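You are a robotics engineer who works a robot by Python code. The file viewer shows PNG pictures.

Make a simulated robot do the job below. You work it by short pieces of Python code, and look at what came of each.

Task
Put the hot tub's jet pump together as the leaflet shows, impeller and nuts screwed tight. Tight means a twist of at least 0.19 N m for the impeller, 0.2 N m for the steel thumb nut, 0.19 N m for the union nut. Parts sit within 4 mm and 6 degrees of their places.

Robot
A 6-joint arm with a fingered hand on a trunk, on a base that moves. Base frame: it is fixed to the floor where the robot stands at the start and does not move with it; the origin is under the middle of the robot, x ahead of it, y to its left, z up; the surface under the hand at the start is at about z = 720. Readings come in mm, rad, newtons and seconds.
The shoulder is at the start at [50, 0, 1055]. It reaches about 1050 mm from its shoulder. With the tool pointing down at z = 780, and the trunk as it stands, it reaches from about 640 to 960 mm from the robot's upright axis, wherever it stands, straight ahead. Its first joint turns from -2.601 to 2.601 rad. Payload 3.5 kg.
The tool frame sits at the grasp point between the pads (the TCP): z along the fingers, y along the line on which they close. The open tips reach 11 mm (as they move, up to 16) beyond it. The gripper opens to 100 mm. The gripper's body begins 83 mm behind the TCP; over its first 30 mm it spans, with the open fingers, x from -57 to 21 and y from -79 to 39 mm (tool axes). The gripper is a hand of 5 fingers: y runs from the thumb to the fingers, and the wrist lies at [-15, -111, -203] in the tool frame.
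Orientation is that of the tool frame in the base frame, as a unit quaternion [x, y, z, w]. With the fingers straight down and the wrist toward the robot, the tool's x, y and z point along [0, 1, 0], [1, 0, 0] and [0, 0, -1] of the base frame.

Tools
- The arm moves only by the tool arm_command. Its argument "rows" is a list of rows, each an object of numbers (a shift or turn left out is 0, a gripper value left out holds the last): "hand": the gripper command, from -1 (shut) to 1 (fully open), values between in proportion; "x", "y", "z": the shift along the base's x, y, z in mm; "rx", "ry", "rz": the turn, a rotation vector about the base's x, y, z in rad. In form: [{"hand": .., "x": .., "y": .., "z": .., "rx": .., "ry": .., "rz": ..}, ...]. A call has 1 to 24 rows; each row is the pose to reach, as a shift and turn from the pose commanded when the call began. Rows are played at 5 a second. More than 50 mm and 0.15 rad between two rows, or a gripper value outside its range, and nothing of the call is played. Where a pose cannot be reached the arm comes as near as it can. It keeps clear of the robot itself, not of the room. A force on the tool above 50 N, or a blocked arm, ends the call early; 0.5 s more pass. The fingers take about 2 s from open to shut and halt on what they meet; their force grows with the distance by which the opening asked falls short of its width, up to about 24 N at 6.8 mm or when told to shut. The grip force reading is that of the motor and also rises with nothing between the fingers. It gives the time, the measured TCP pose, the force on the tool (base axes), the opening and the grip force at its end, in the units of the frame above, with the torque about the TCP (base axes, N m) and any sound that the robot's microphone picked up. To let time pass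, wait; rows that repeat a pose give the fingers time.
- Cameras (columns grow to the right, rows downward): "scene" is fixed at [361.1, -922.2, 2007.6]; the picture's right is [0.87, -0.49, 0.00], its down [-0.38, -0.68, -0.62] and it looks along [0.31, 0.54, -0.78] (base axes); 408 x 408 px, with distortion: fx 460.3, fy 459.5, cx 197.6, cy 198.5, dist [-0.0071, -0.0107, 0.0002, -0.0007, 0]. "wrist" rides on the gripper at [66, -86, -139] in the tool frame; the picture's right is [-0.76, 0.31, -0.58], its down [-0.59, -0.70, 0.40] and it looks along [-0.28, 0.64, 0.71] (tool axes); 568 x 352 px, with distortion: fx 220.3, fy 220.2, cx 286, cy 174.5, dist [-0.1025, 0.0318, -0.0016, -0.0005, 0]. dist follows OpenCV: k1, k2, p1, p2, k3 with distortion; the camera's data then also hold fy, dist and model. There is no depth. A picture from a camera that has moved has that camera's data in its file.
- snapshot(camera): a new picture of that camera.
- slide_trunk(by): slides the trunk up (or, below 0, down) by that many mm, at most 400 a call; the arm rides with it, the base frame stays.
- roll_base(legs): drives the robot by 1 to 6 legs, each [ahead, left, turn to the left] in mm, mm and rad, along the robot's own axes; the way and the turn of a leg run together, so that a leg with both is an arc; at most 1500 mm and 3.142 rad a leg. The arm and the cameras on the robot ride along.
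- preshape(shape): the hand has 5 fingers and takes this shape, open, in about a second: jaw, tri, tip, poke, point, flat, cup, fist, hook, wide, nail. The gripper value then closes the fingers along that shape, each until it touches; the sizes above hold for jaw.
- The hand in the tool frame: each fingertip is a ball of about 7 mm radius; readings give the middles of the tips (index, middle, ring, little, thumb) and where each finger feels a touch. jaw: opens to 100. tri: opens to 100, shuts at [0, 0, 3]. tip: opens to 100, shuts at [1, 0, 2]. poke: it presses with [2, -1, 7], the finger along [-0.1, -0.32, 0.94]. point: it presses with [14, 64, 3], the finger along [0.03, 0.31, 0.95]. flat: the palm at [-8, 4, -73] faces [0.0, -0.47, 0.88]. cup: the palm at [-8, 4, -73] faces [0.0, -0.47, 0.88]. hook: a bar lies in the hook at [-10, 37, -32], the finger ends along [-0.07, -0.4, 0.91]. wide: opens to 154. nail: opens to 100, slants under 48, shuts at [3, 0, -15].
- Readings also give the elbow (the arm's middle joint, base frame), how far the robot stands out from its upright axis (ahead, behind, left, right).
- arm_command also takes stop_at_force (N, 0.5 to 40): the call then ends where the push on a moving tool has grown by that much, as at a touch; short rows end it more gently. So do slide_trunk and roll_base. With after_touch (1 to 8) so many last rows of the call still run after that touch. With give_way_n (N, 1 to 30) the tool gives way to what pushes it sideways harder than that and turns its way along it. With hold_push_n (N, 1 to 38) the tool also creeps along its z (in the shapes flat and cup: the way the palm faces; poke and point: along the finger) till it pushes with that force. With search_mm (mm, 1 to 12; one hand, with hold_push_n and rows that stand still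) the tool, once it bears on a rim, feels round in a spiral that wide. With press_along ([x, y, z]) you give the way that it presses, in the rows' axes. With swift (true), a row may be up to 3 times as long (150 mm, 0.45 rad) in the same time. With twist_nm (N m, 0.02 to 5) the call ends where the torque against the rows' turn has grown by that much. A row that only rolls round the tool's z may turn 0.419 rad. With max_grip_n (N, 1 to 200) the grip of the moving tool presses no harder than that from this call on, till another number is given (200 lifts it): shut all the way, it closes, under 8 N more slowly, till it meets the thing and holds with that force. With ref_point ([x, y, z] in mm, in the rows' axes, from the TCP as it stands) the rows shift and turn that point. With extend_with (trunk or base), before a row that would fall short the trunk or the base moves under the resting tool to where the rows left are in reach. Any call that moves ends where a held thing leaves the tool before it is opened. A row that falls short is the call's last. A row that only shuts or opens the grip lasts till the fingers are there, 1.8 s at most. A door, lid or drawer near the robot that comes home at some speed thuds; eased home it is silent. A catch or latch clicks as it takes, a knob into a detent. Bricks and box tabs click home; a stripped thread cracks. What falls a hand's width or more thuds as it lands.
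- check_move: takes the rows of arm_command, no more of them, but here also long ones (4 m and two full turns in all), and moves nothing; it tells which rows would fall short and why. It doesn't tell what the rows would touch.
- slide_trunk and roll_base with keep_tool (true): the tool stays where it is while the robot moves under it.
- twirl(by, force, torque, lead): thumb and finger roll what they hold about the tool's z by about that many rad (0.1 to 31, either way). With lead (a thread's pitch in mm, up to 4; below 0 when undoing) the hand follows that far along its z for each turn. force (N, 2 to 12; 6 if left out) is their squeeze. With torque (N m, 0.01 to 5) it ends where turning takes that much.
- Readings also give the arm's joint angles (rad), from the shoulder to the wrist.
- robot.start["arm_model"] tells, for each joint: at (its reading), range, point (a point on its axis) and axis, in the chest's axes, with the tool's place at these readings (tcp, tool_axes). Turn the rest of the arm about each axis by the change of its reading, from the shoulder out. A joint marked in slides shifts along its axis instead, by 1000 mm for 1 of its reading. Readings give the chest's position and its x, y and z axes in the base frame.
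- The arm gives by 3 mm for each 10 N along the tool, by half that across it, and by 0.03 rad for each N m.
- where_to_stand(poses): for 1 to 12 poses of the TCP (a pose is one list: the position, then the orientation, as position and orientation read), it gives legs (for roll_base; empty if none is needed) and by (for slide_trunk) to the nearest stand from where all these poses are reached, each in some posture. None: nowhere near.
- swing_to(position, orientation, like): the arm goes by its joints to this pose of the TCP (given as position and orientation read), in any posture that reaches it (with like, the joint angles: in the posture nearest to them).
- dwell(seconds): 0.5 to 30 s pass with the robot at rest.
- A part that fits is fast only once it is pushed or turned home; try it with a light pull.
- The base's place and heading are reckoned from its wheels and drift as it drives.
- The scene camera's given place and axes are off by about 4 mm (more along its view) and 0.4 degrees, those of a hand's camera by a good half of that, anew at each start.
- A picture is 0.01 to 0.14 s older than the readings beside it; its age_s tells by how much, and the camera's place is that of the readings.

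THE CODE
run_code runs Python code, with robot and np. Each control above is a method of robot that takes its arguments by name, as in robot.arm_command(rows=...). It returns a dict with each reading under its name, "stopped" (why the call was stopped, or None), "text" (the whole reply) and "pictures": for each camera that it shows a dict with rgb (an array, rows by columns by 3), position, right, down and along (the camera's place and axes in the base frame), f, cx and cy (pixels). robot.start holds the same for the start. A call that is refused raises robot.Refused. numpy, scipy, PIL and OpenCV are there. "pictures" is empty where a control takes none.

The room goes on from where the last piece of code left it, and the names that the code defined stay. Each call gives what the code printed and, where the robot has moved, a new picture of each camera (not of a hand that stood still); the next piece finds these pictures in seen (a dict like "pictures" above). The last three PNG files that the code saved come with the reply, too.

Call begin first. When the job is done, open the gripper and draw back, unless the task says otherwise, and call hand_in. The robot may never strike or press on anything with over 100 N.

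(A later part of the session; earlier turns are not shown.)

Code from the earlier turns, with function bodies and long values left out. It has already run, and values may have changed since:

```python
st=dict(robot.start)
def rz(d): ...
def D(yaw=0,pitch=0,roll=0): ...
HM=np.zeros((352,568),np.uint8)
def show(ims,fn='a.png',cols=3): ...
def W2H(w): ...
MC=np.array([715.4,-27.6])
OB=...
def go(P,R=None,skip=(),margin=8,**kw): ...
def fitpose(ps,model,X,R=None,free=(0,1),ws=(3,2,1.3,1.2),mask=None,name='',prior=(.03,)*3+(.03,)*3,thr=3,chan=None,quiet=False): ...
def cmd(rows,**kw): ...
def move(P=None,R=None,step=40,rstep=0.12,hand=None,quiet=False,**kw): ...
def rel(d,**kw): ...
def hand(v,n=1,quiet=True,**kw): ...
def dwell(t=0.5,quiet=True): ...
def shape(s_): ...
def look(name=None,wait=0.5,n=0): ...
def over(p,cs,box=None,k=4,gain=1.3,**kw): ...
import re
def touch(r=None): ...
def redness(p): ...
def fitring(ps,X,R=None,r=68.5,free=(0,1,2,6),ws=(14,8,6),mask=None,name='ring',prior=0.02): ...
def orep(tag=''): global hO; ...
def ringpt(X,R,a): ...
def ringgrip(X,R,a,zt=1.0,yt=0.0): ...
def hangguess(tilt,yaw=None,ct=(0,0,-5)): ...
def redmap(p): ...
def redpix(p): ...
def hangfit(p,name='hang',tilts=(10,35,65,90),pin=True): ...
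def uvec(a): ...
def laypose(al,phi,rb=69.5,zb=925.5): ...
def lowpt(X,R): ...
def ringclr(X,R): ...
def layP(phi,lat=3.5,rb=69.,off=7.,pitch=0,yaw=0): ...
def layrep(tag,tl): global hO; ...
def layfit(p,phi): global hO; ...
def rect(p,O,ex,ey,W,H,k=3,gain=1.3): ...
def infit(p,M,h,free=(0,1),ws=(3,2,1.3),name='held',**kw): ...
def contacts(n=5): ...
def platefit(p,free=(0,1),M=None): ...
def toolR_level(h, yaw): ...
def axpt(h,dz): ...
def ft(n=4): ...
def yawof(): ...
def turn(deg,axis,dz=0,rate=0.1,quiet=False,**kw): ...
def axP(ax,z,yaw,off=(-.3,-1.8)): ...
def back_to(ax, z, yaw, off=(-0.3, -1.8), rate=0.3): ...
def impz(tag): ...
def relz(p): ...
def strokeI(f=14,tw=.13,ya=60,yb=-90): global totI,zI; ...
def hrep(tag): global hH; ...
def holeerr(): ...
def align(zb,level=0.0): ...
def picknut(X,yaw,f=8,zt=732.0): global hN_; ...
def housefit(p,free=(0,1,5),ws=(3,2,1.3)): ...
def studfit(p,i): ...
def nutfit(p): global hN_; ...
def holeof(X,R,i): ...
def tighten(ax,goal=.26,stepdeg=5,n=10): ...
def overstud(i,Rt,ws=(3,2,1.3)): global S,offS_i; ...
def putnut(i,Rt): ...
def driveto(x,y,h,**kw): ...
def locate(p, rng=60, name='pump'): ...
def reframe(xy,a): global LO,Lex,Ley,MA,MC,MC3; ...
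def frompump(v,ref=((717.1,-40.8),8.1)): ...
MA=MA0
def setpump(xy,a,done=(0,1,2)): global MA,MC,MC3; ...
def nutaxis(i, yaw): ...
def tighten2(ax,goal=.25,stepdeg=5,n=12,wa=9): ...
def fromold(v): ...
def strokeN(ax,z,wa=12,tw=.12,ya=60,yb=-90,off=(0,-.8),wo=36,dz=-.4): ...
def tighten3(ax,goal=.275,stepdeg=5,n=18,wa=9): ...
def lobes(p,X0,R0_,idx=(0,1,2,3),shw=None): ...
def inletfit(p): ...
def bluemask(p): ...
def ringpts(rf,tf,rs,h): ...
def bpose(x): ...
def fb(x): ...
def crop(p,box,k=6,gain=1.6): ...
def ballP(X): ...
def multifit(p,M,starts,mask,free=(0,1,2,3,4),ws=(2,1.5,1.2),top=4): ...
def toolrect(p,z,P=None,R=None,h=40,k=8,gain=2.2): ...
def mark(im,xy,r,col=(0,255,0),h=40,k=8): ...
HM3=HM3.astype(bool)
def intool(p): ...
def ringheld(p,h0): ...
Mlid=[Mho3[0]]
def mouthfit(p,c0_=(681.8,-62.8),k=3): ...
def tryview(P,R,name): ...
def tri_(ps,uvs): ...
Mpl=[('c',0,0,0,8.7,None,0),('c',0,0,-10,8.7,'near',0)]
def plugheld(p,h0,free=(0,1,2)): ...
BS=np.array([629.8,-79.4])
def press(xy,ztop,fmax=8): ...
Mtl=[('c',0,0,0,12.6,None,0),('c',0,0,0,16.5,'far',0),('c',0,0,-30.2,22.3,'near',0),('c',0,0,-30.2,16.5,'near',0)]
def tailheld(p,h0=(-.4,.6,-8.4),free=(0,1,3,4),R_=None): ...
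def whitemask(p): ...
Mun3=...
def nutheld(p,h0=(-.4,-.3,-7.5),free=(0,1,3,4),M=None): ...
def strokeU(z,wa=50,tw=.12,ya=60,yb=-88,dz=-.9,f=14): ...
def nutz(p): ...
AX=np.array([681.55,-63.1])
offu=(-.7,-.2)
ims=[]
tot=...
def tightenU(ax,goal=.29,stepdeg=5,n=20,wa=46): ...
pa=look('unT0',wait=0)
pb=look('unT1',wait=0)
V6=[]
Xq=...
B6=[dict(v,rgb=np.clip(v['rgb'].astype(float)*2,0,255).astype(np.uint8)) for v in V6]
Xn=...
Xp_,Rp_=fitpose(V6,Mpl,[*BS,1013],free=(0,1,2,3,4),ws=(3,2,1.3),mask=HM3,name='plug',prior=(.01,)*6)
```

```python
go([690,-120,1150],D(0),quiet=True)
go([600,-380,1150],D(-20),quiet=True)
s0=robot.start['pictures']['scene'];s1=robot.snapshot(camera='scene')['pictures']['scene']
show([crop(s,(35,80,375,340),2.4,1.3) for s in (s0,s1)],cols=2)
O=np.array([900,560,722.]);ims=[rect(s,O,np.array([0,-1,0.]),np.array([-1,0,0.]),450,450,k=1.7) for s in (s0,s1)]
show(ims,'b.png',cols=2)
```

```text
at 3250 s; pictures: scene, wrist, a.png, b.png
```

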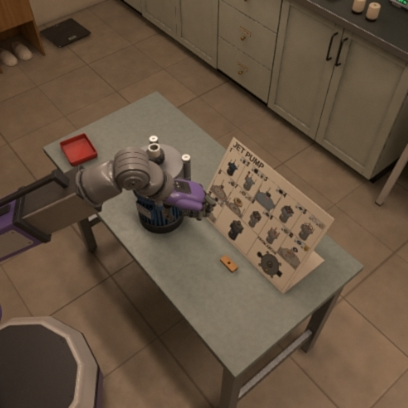

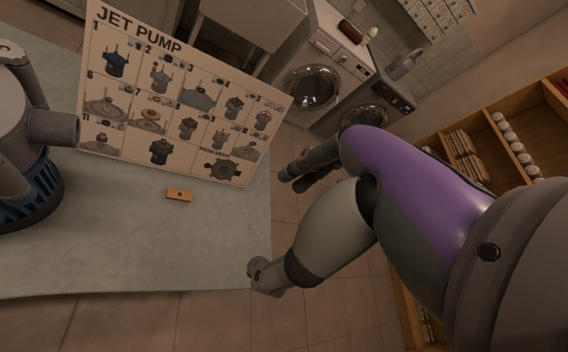

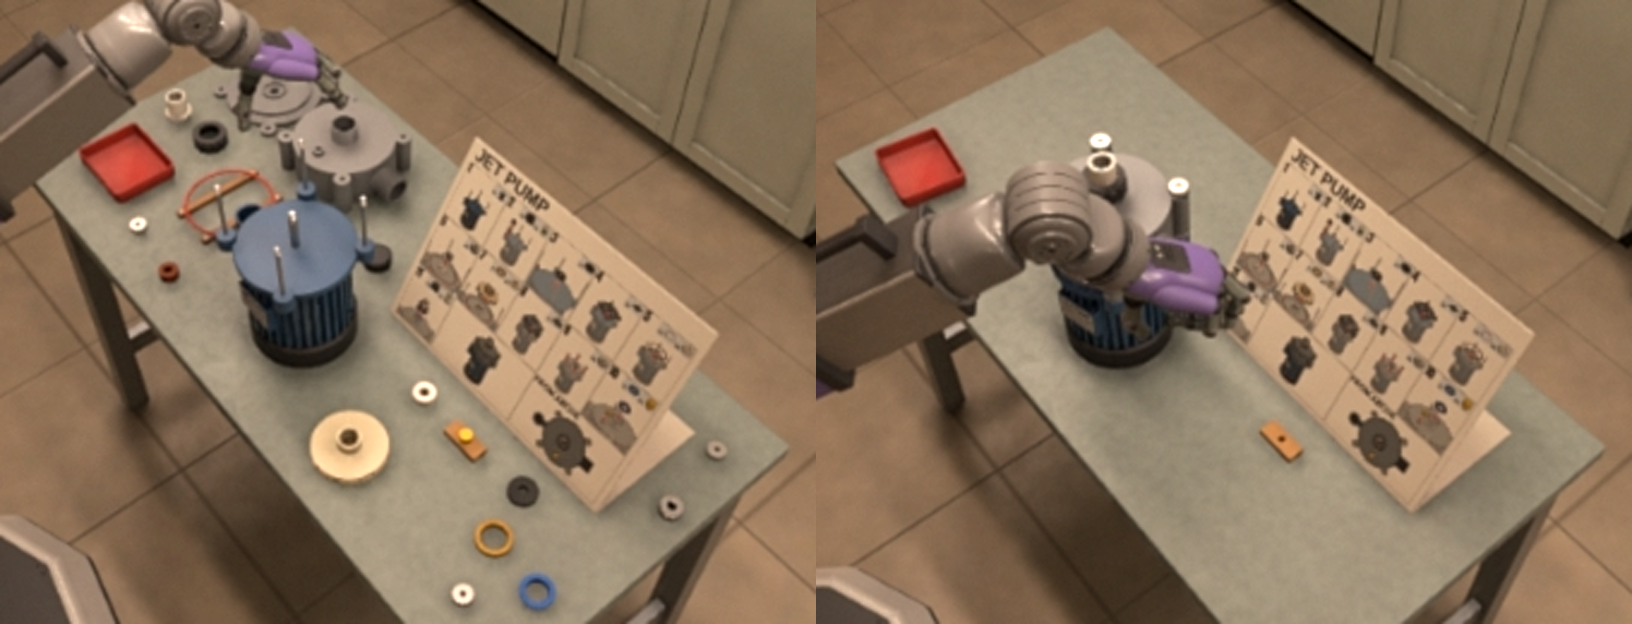

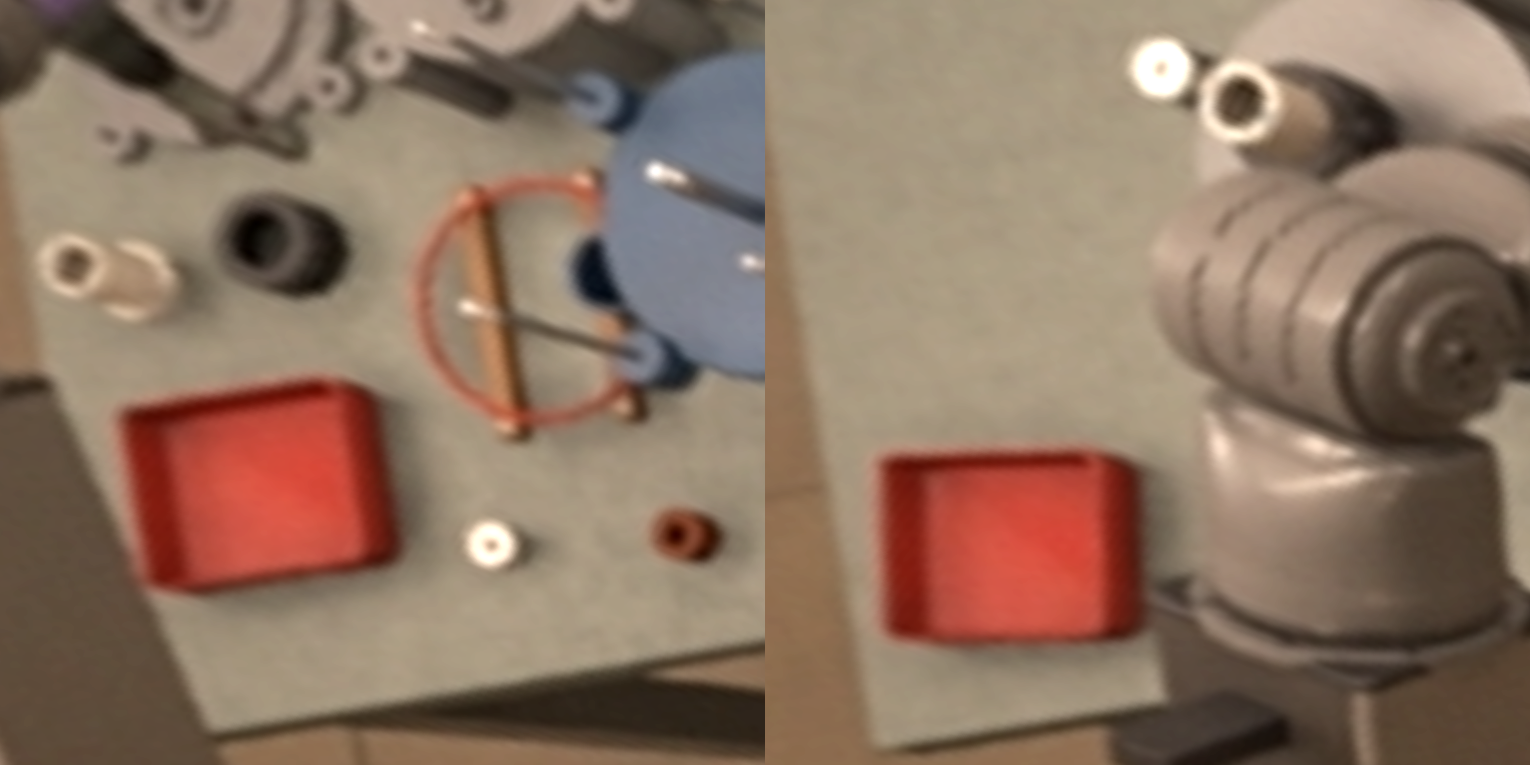

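```python
go([640,-150,1180],D(0),quiet=True)
go([600,250,1150],D(20),quiet=True)
shape('poke')
Q1=tryview([545,330,900],D(10),'tr_1')
Q2=tryview([560,290,830],D(30,-10),'tr_2')
show([np.clip(w['rgb']*1.3,0,255).astype(np.uint8) for w in (Q1,Q2)],cols=2)
O=np.array([700,520,742.]);show([rect(w,O,np.array([0,-1,0.]),np.array([-1,0,0.]),260,260,k=3) for w in (Q1,Q2)],'b.png',cols=2)
```

```text
([(158, 'tray', 'hand'), (183, 'table', 'hand'), (232, 'cup', 'hand')], 'L', 585, 'wr', 63) every row is in reach
([(92, 'tray', 'hand'), (107, 'table', 'hand'), (179, 'cup', 'hand')], 'L', 531, 'wr', 37) every row is in reach
at 3261 s; pictures: scene, wrist, a.png, b.png
```

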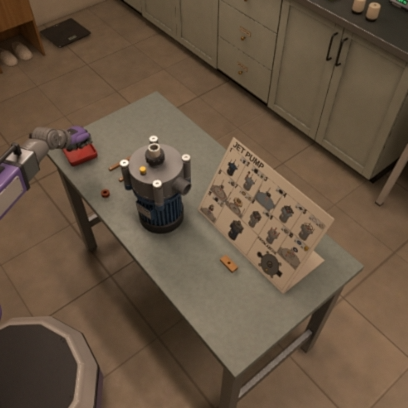

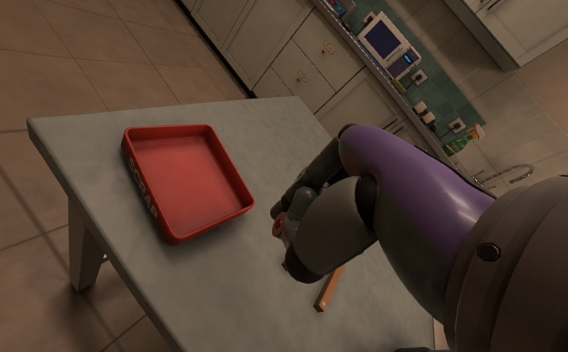

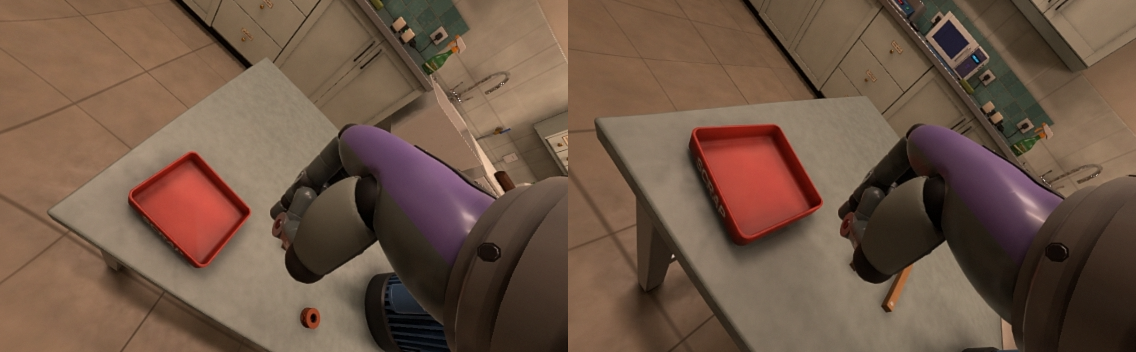

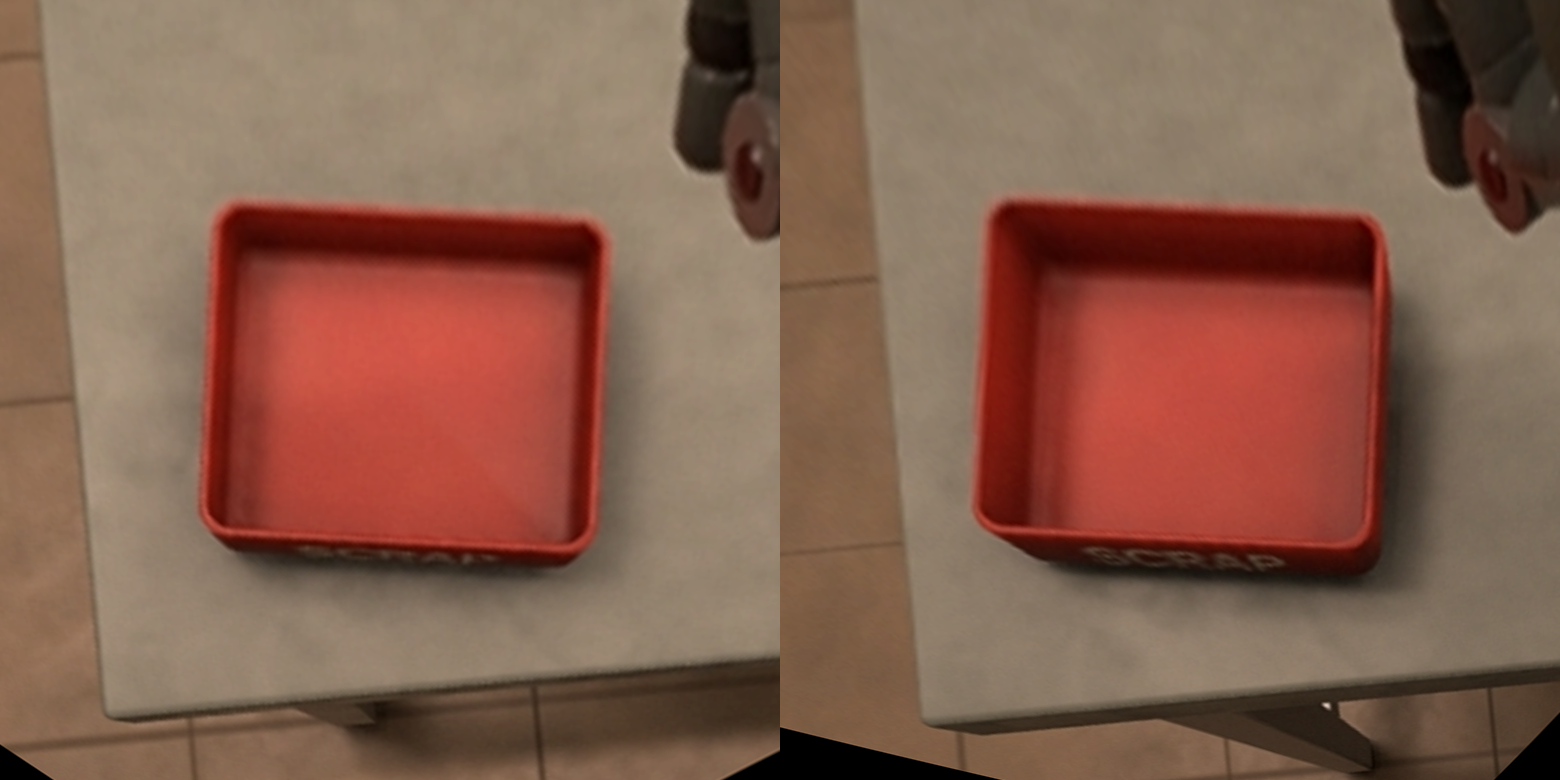

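```python
Rk=D(5);b=np.array([2.8,4.5,1.1])
move(ballP([608,345,790]),Rk,step=25,quiet=True)
r=move(ballP([608,345,736]),Rk,step=5,stop_at_force=3)
if not r['stopped']:
    r=move(ballP([657,343,736]),Rk,step=3,stop_at_force=5)
    rel([-8,0,0],step=4,quiet=True)
rel([0,0,25],step=8,quiet=True);rel([0,0,60],step=20,quiet=True)
OB['tray']=(610,376,720,745,85)
Q1=tryview([570,320,900],D(10),'tr_3')
show([rect(Q1,O+[30,0,0],np.array([0,-1,0.]),np.array([-1,0,0.]),280,290,k=3)])
```

```text
P [603.7 342.1 736.8] ypr [ 5.  0. -0.] F [0.0, 0.3, -0.3] M [-0.02, 0.0, -0.01] w 0.0 g 0.0 stops so far: 1
P [652.6 339.5 737.3] ypr [ 5.  0. -0.] F [-1.2, -0.6, 0.1] M [0.02, 0.01, -0.02] w 0.0 g 0.1 touch: [[4.0, 12.3, -11.1], -, -, -, -] | stops so far: 1
([(158, 'tray', 'hand'), (183, 'table', 'hand'), (216, 'cup', 'hand')], 'L', 597, 'wr', 62) every row is in reach
at 3274 s; pictures: scene, wrist, a.png
```

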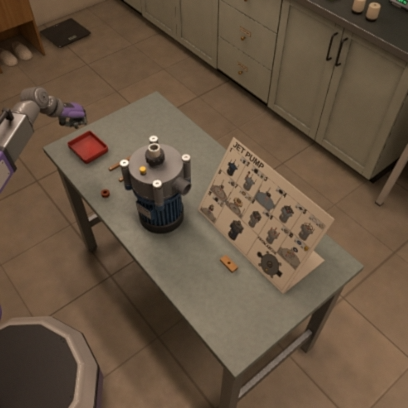

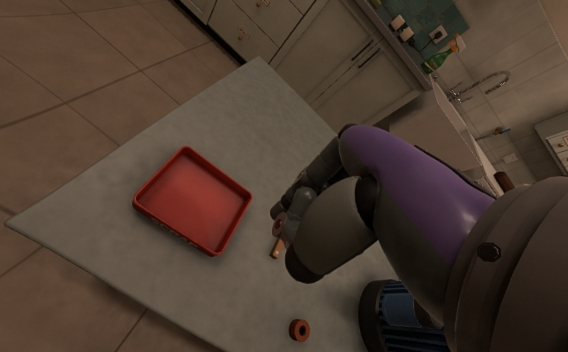

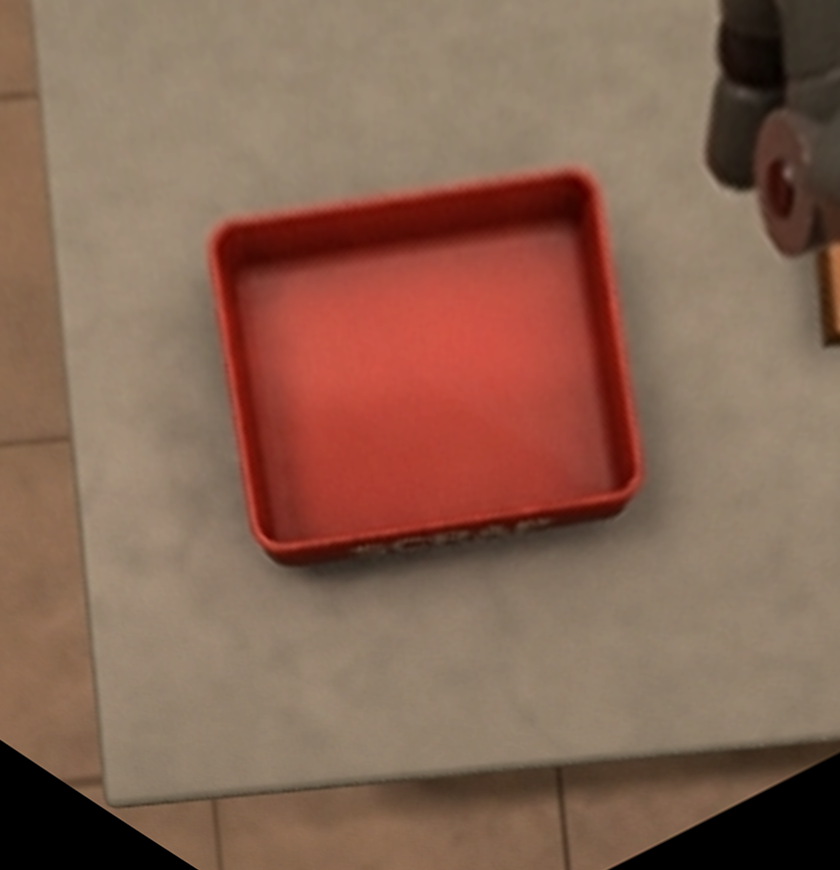

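```python
go([590,200,1050],D(0),quiet=True)
shape('jaw');hand(1,4,max_grip_n=200)
go([590,170,1080],D(-20),quiet=True)
pf=look('final1')
go([570,200,1220],D(10),quiet=True)
dwell(5)
s1=robot.snapshot(camera='scene')['pictures']['scene']
show([crop(pf,(60,30,400,352),2.4,1.5),crop(s1,(50,100,260,290),4,1.3)],cols=2)
O=np.array([900,560,722.]);show([rect(s,O,np.array([0,-1,0.]),np.array([-1,0,0.]),450,450,k=1.5) for s in (s0,s1)],'b.png',cols=2)
print(st['text'])
```

```text
time: 3285.2
position: [570.2, 199.8, 1219.8]
orientation: [0.644, 0.765, -0.001, 0.001]
ft_force: [1.1, -1.2, 0.9]
mean force: [-0.01, 0.03, -0.19]
moment: [-0.04, 0.03, -0.03]
gripper_width: 99.3
grip_force: 0.1
shape: jaw
fingertips: [[5.7, 56.0, 0.6], [-11.2, 57.9, 4.3], [-27.2, 58.1, -0.2], [-42.7, 52.6, -21.1], [-0.1, -58.2, 2.5]]
joint angles: [-0.576, 2.171, 0.0, 0.152, -0.229, -1.56, 0.312]
elbow: [393.4, 121.4, 1365.7]
trunk travel left (down, up): [-563.0, 147.0]
robot x, y, heading: [-33.3, -108.3, -0.02]
stands out: [667.0, 318.0, 386.0, 310.0]
chest position: [-30.4, -109.9, 1067.1]
chest axes: [[0.9998, -0.0202, -0.0005], [0.0202, 0.9998, -0.0014], [0.0005, 0.0014, 1.0]]
stops so far: 1
at 3285 s; pictures: scene, wrist, a.png, b.png
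```

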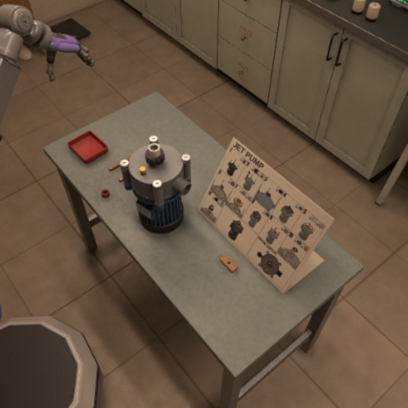

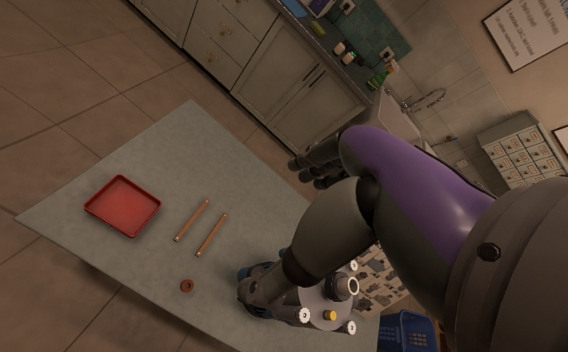

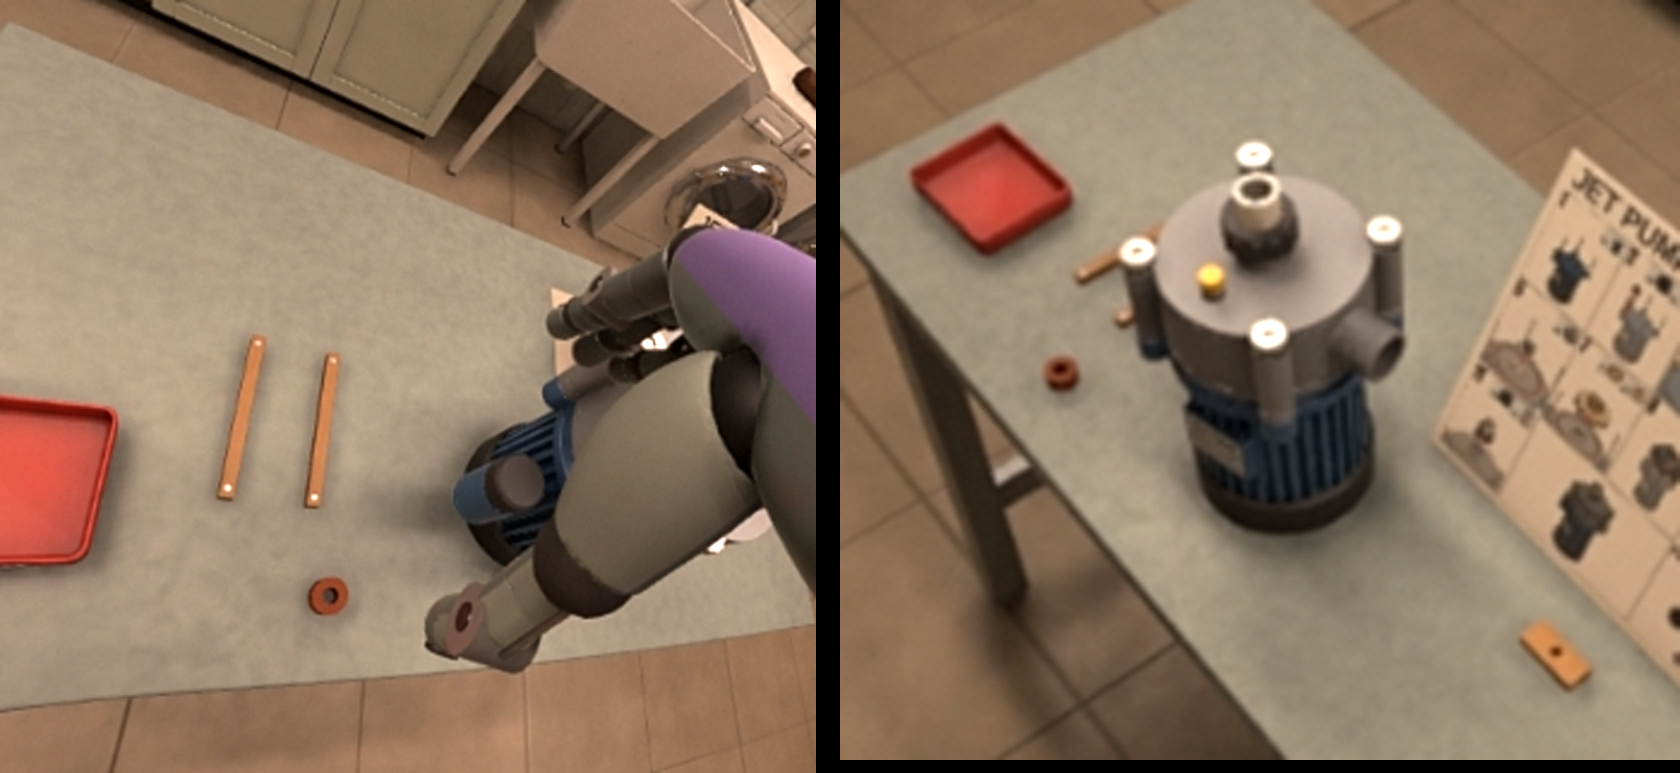

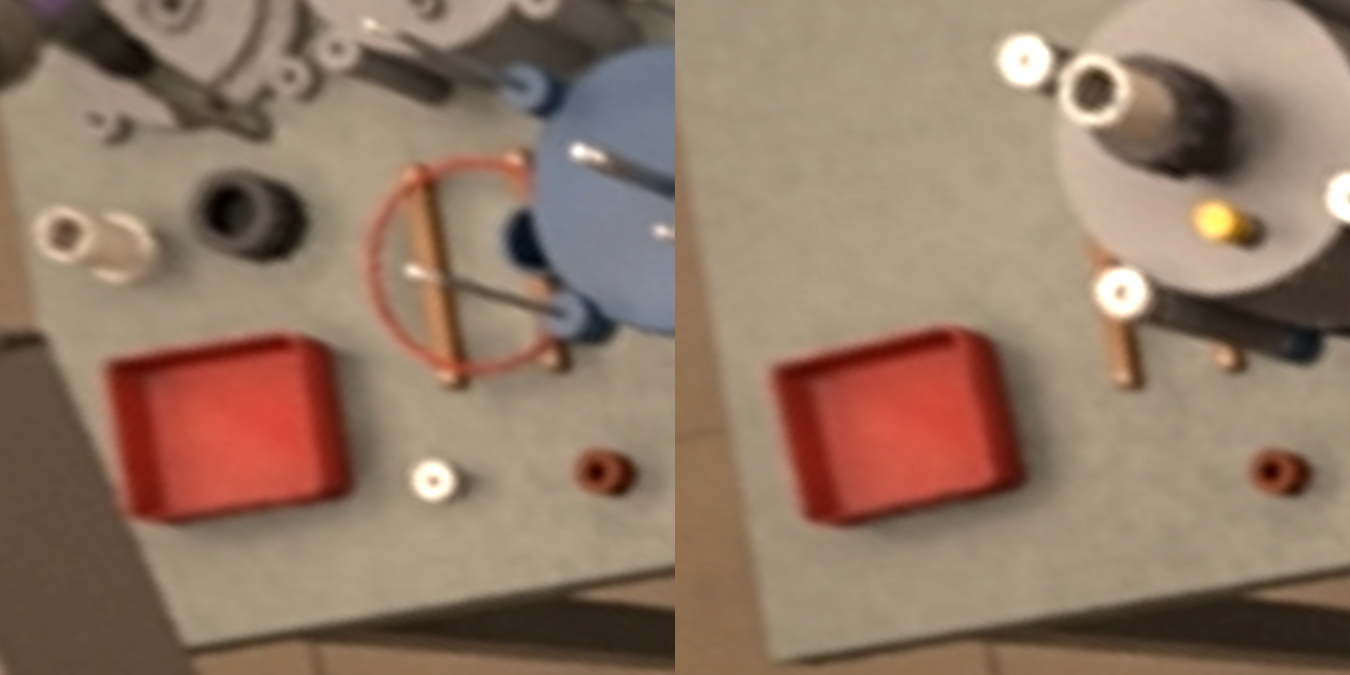

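Request:
hand_in()

```text
Handed in.
```

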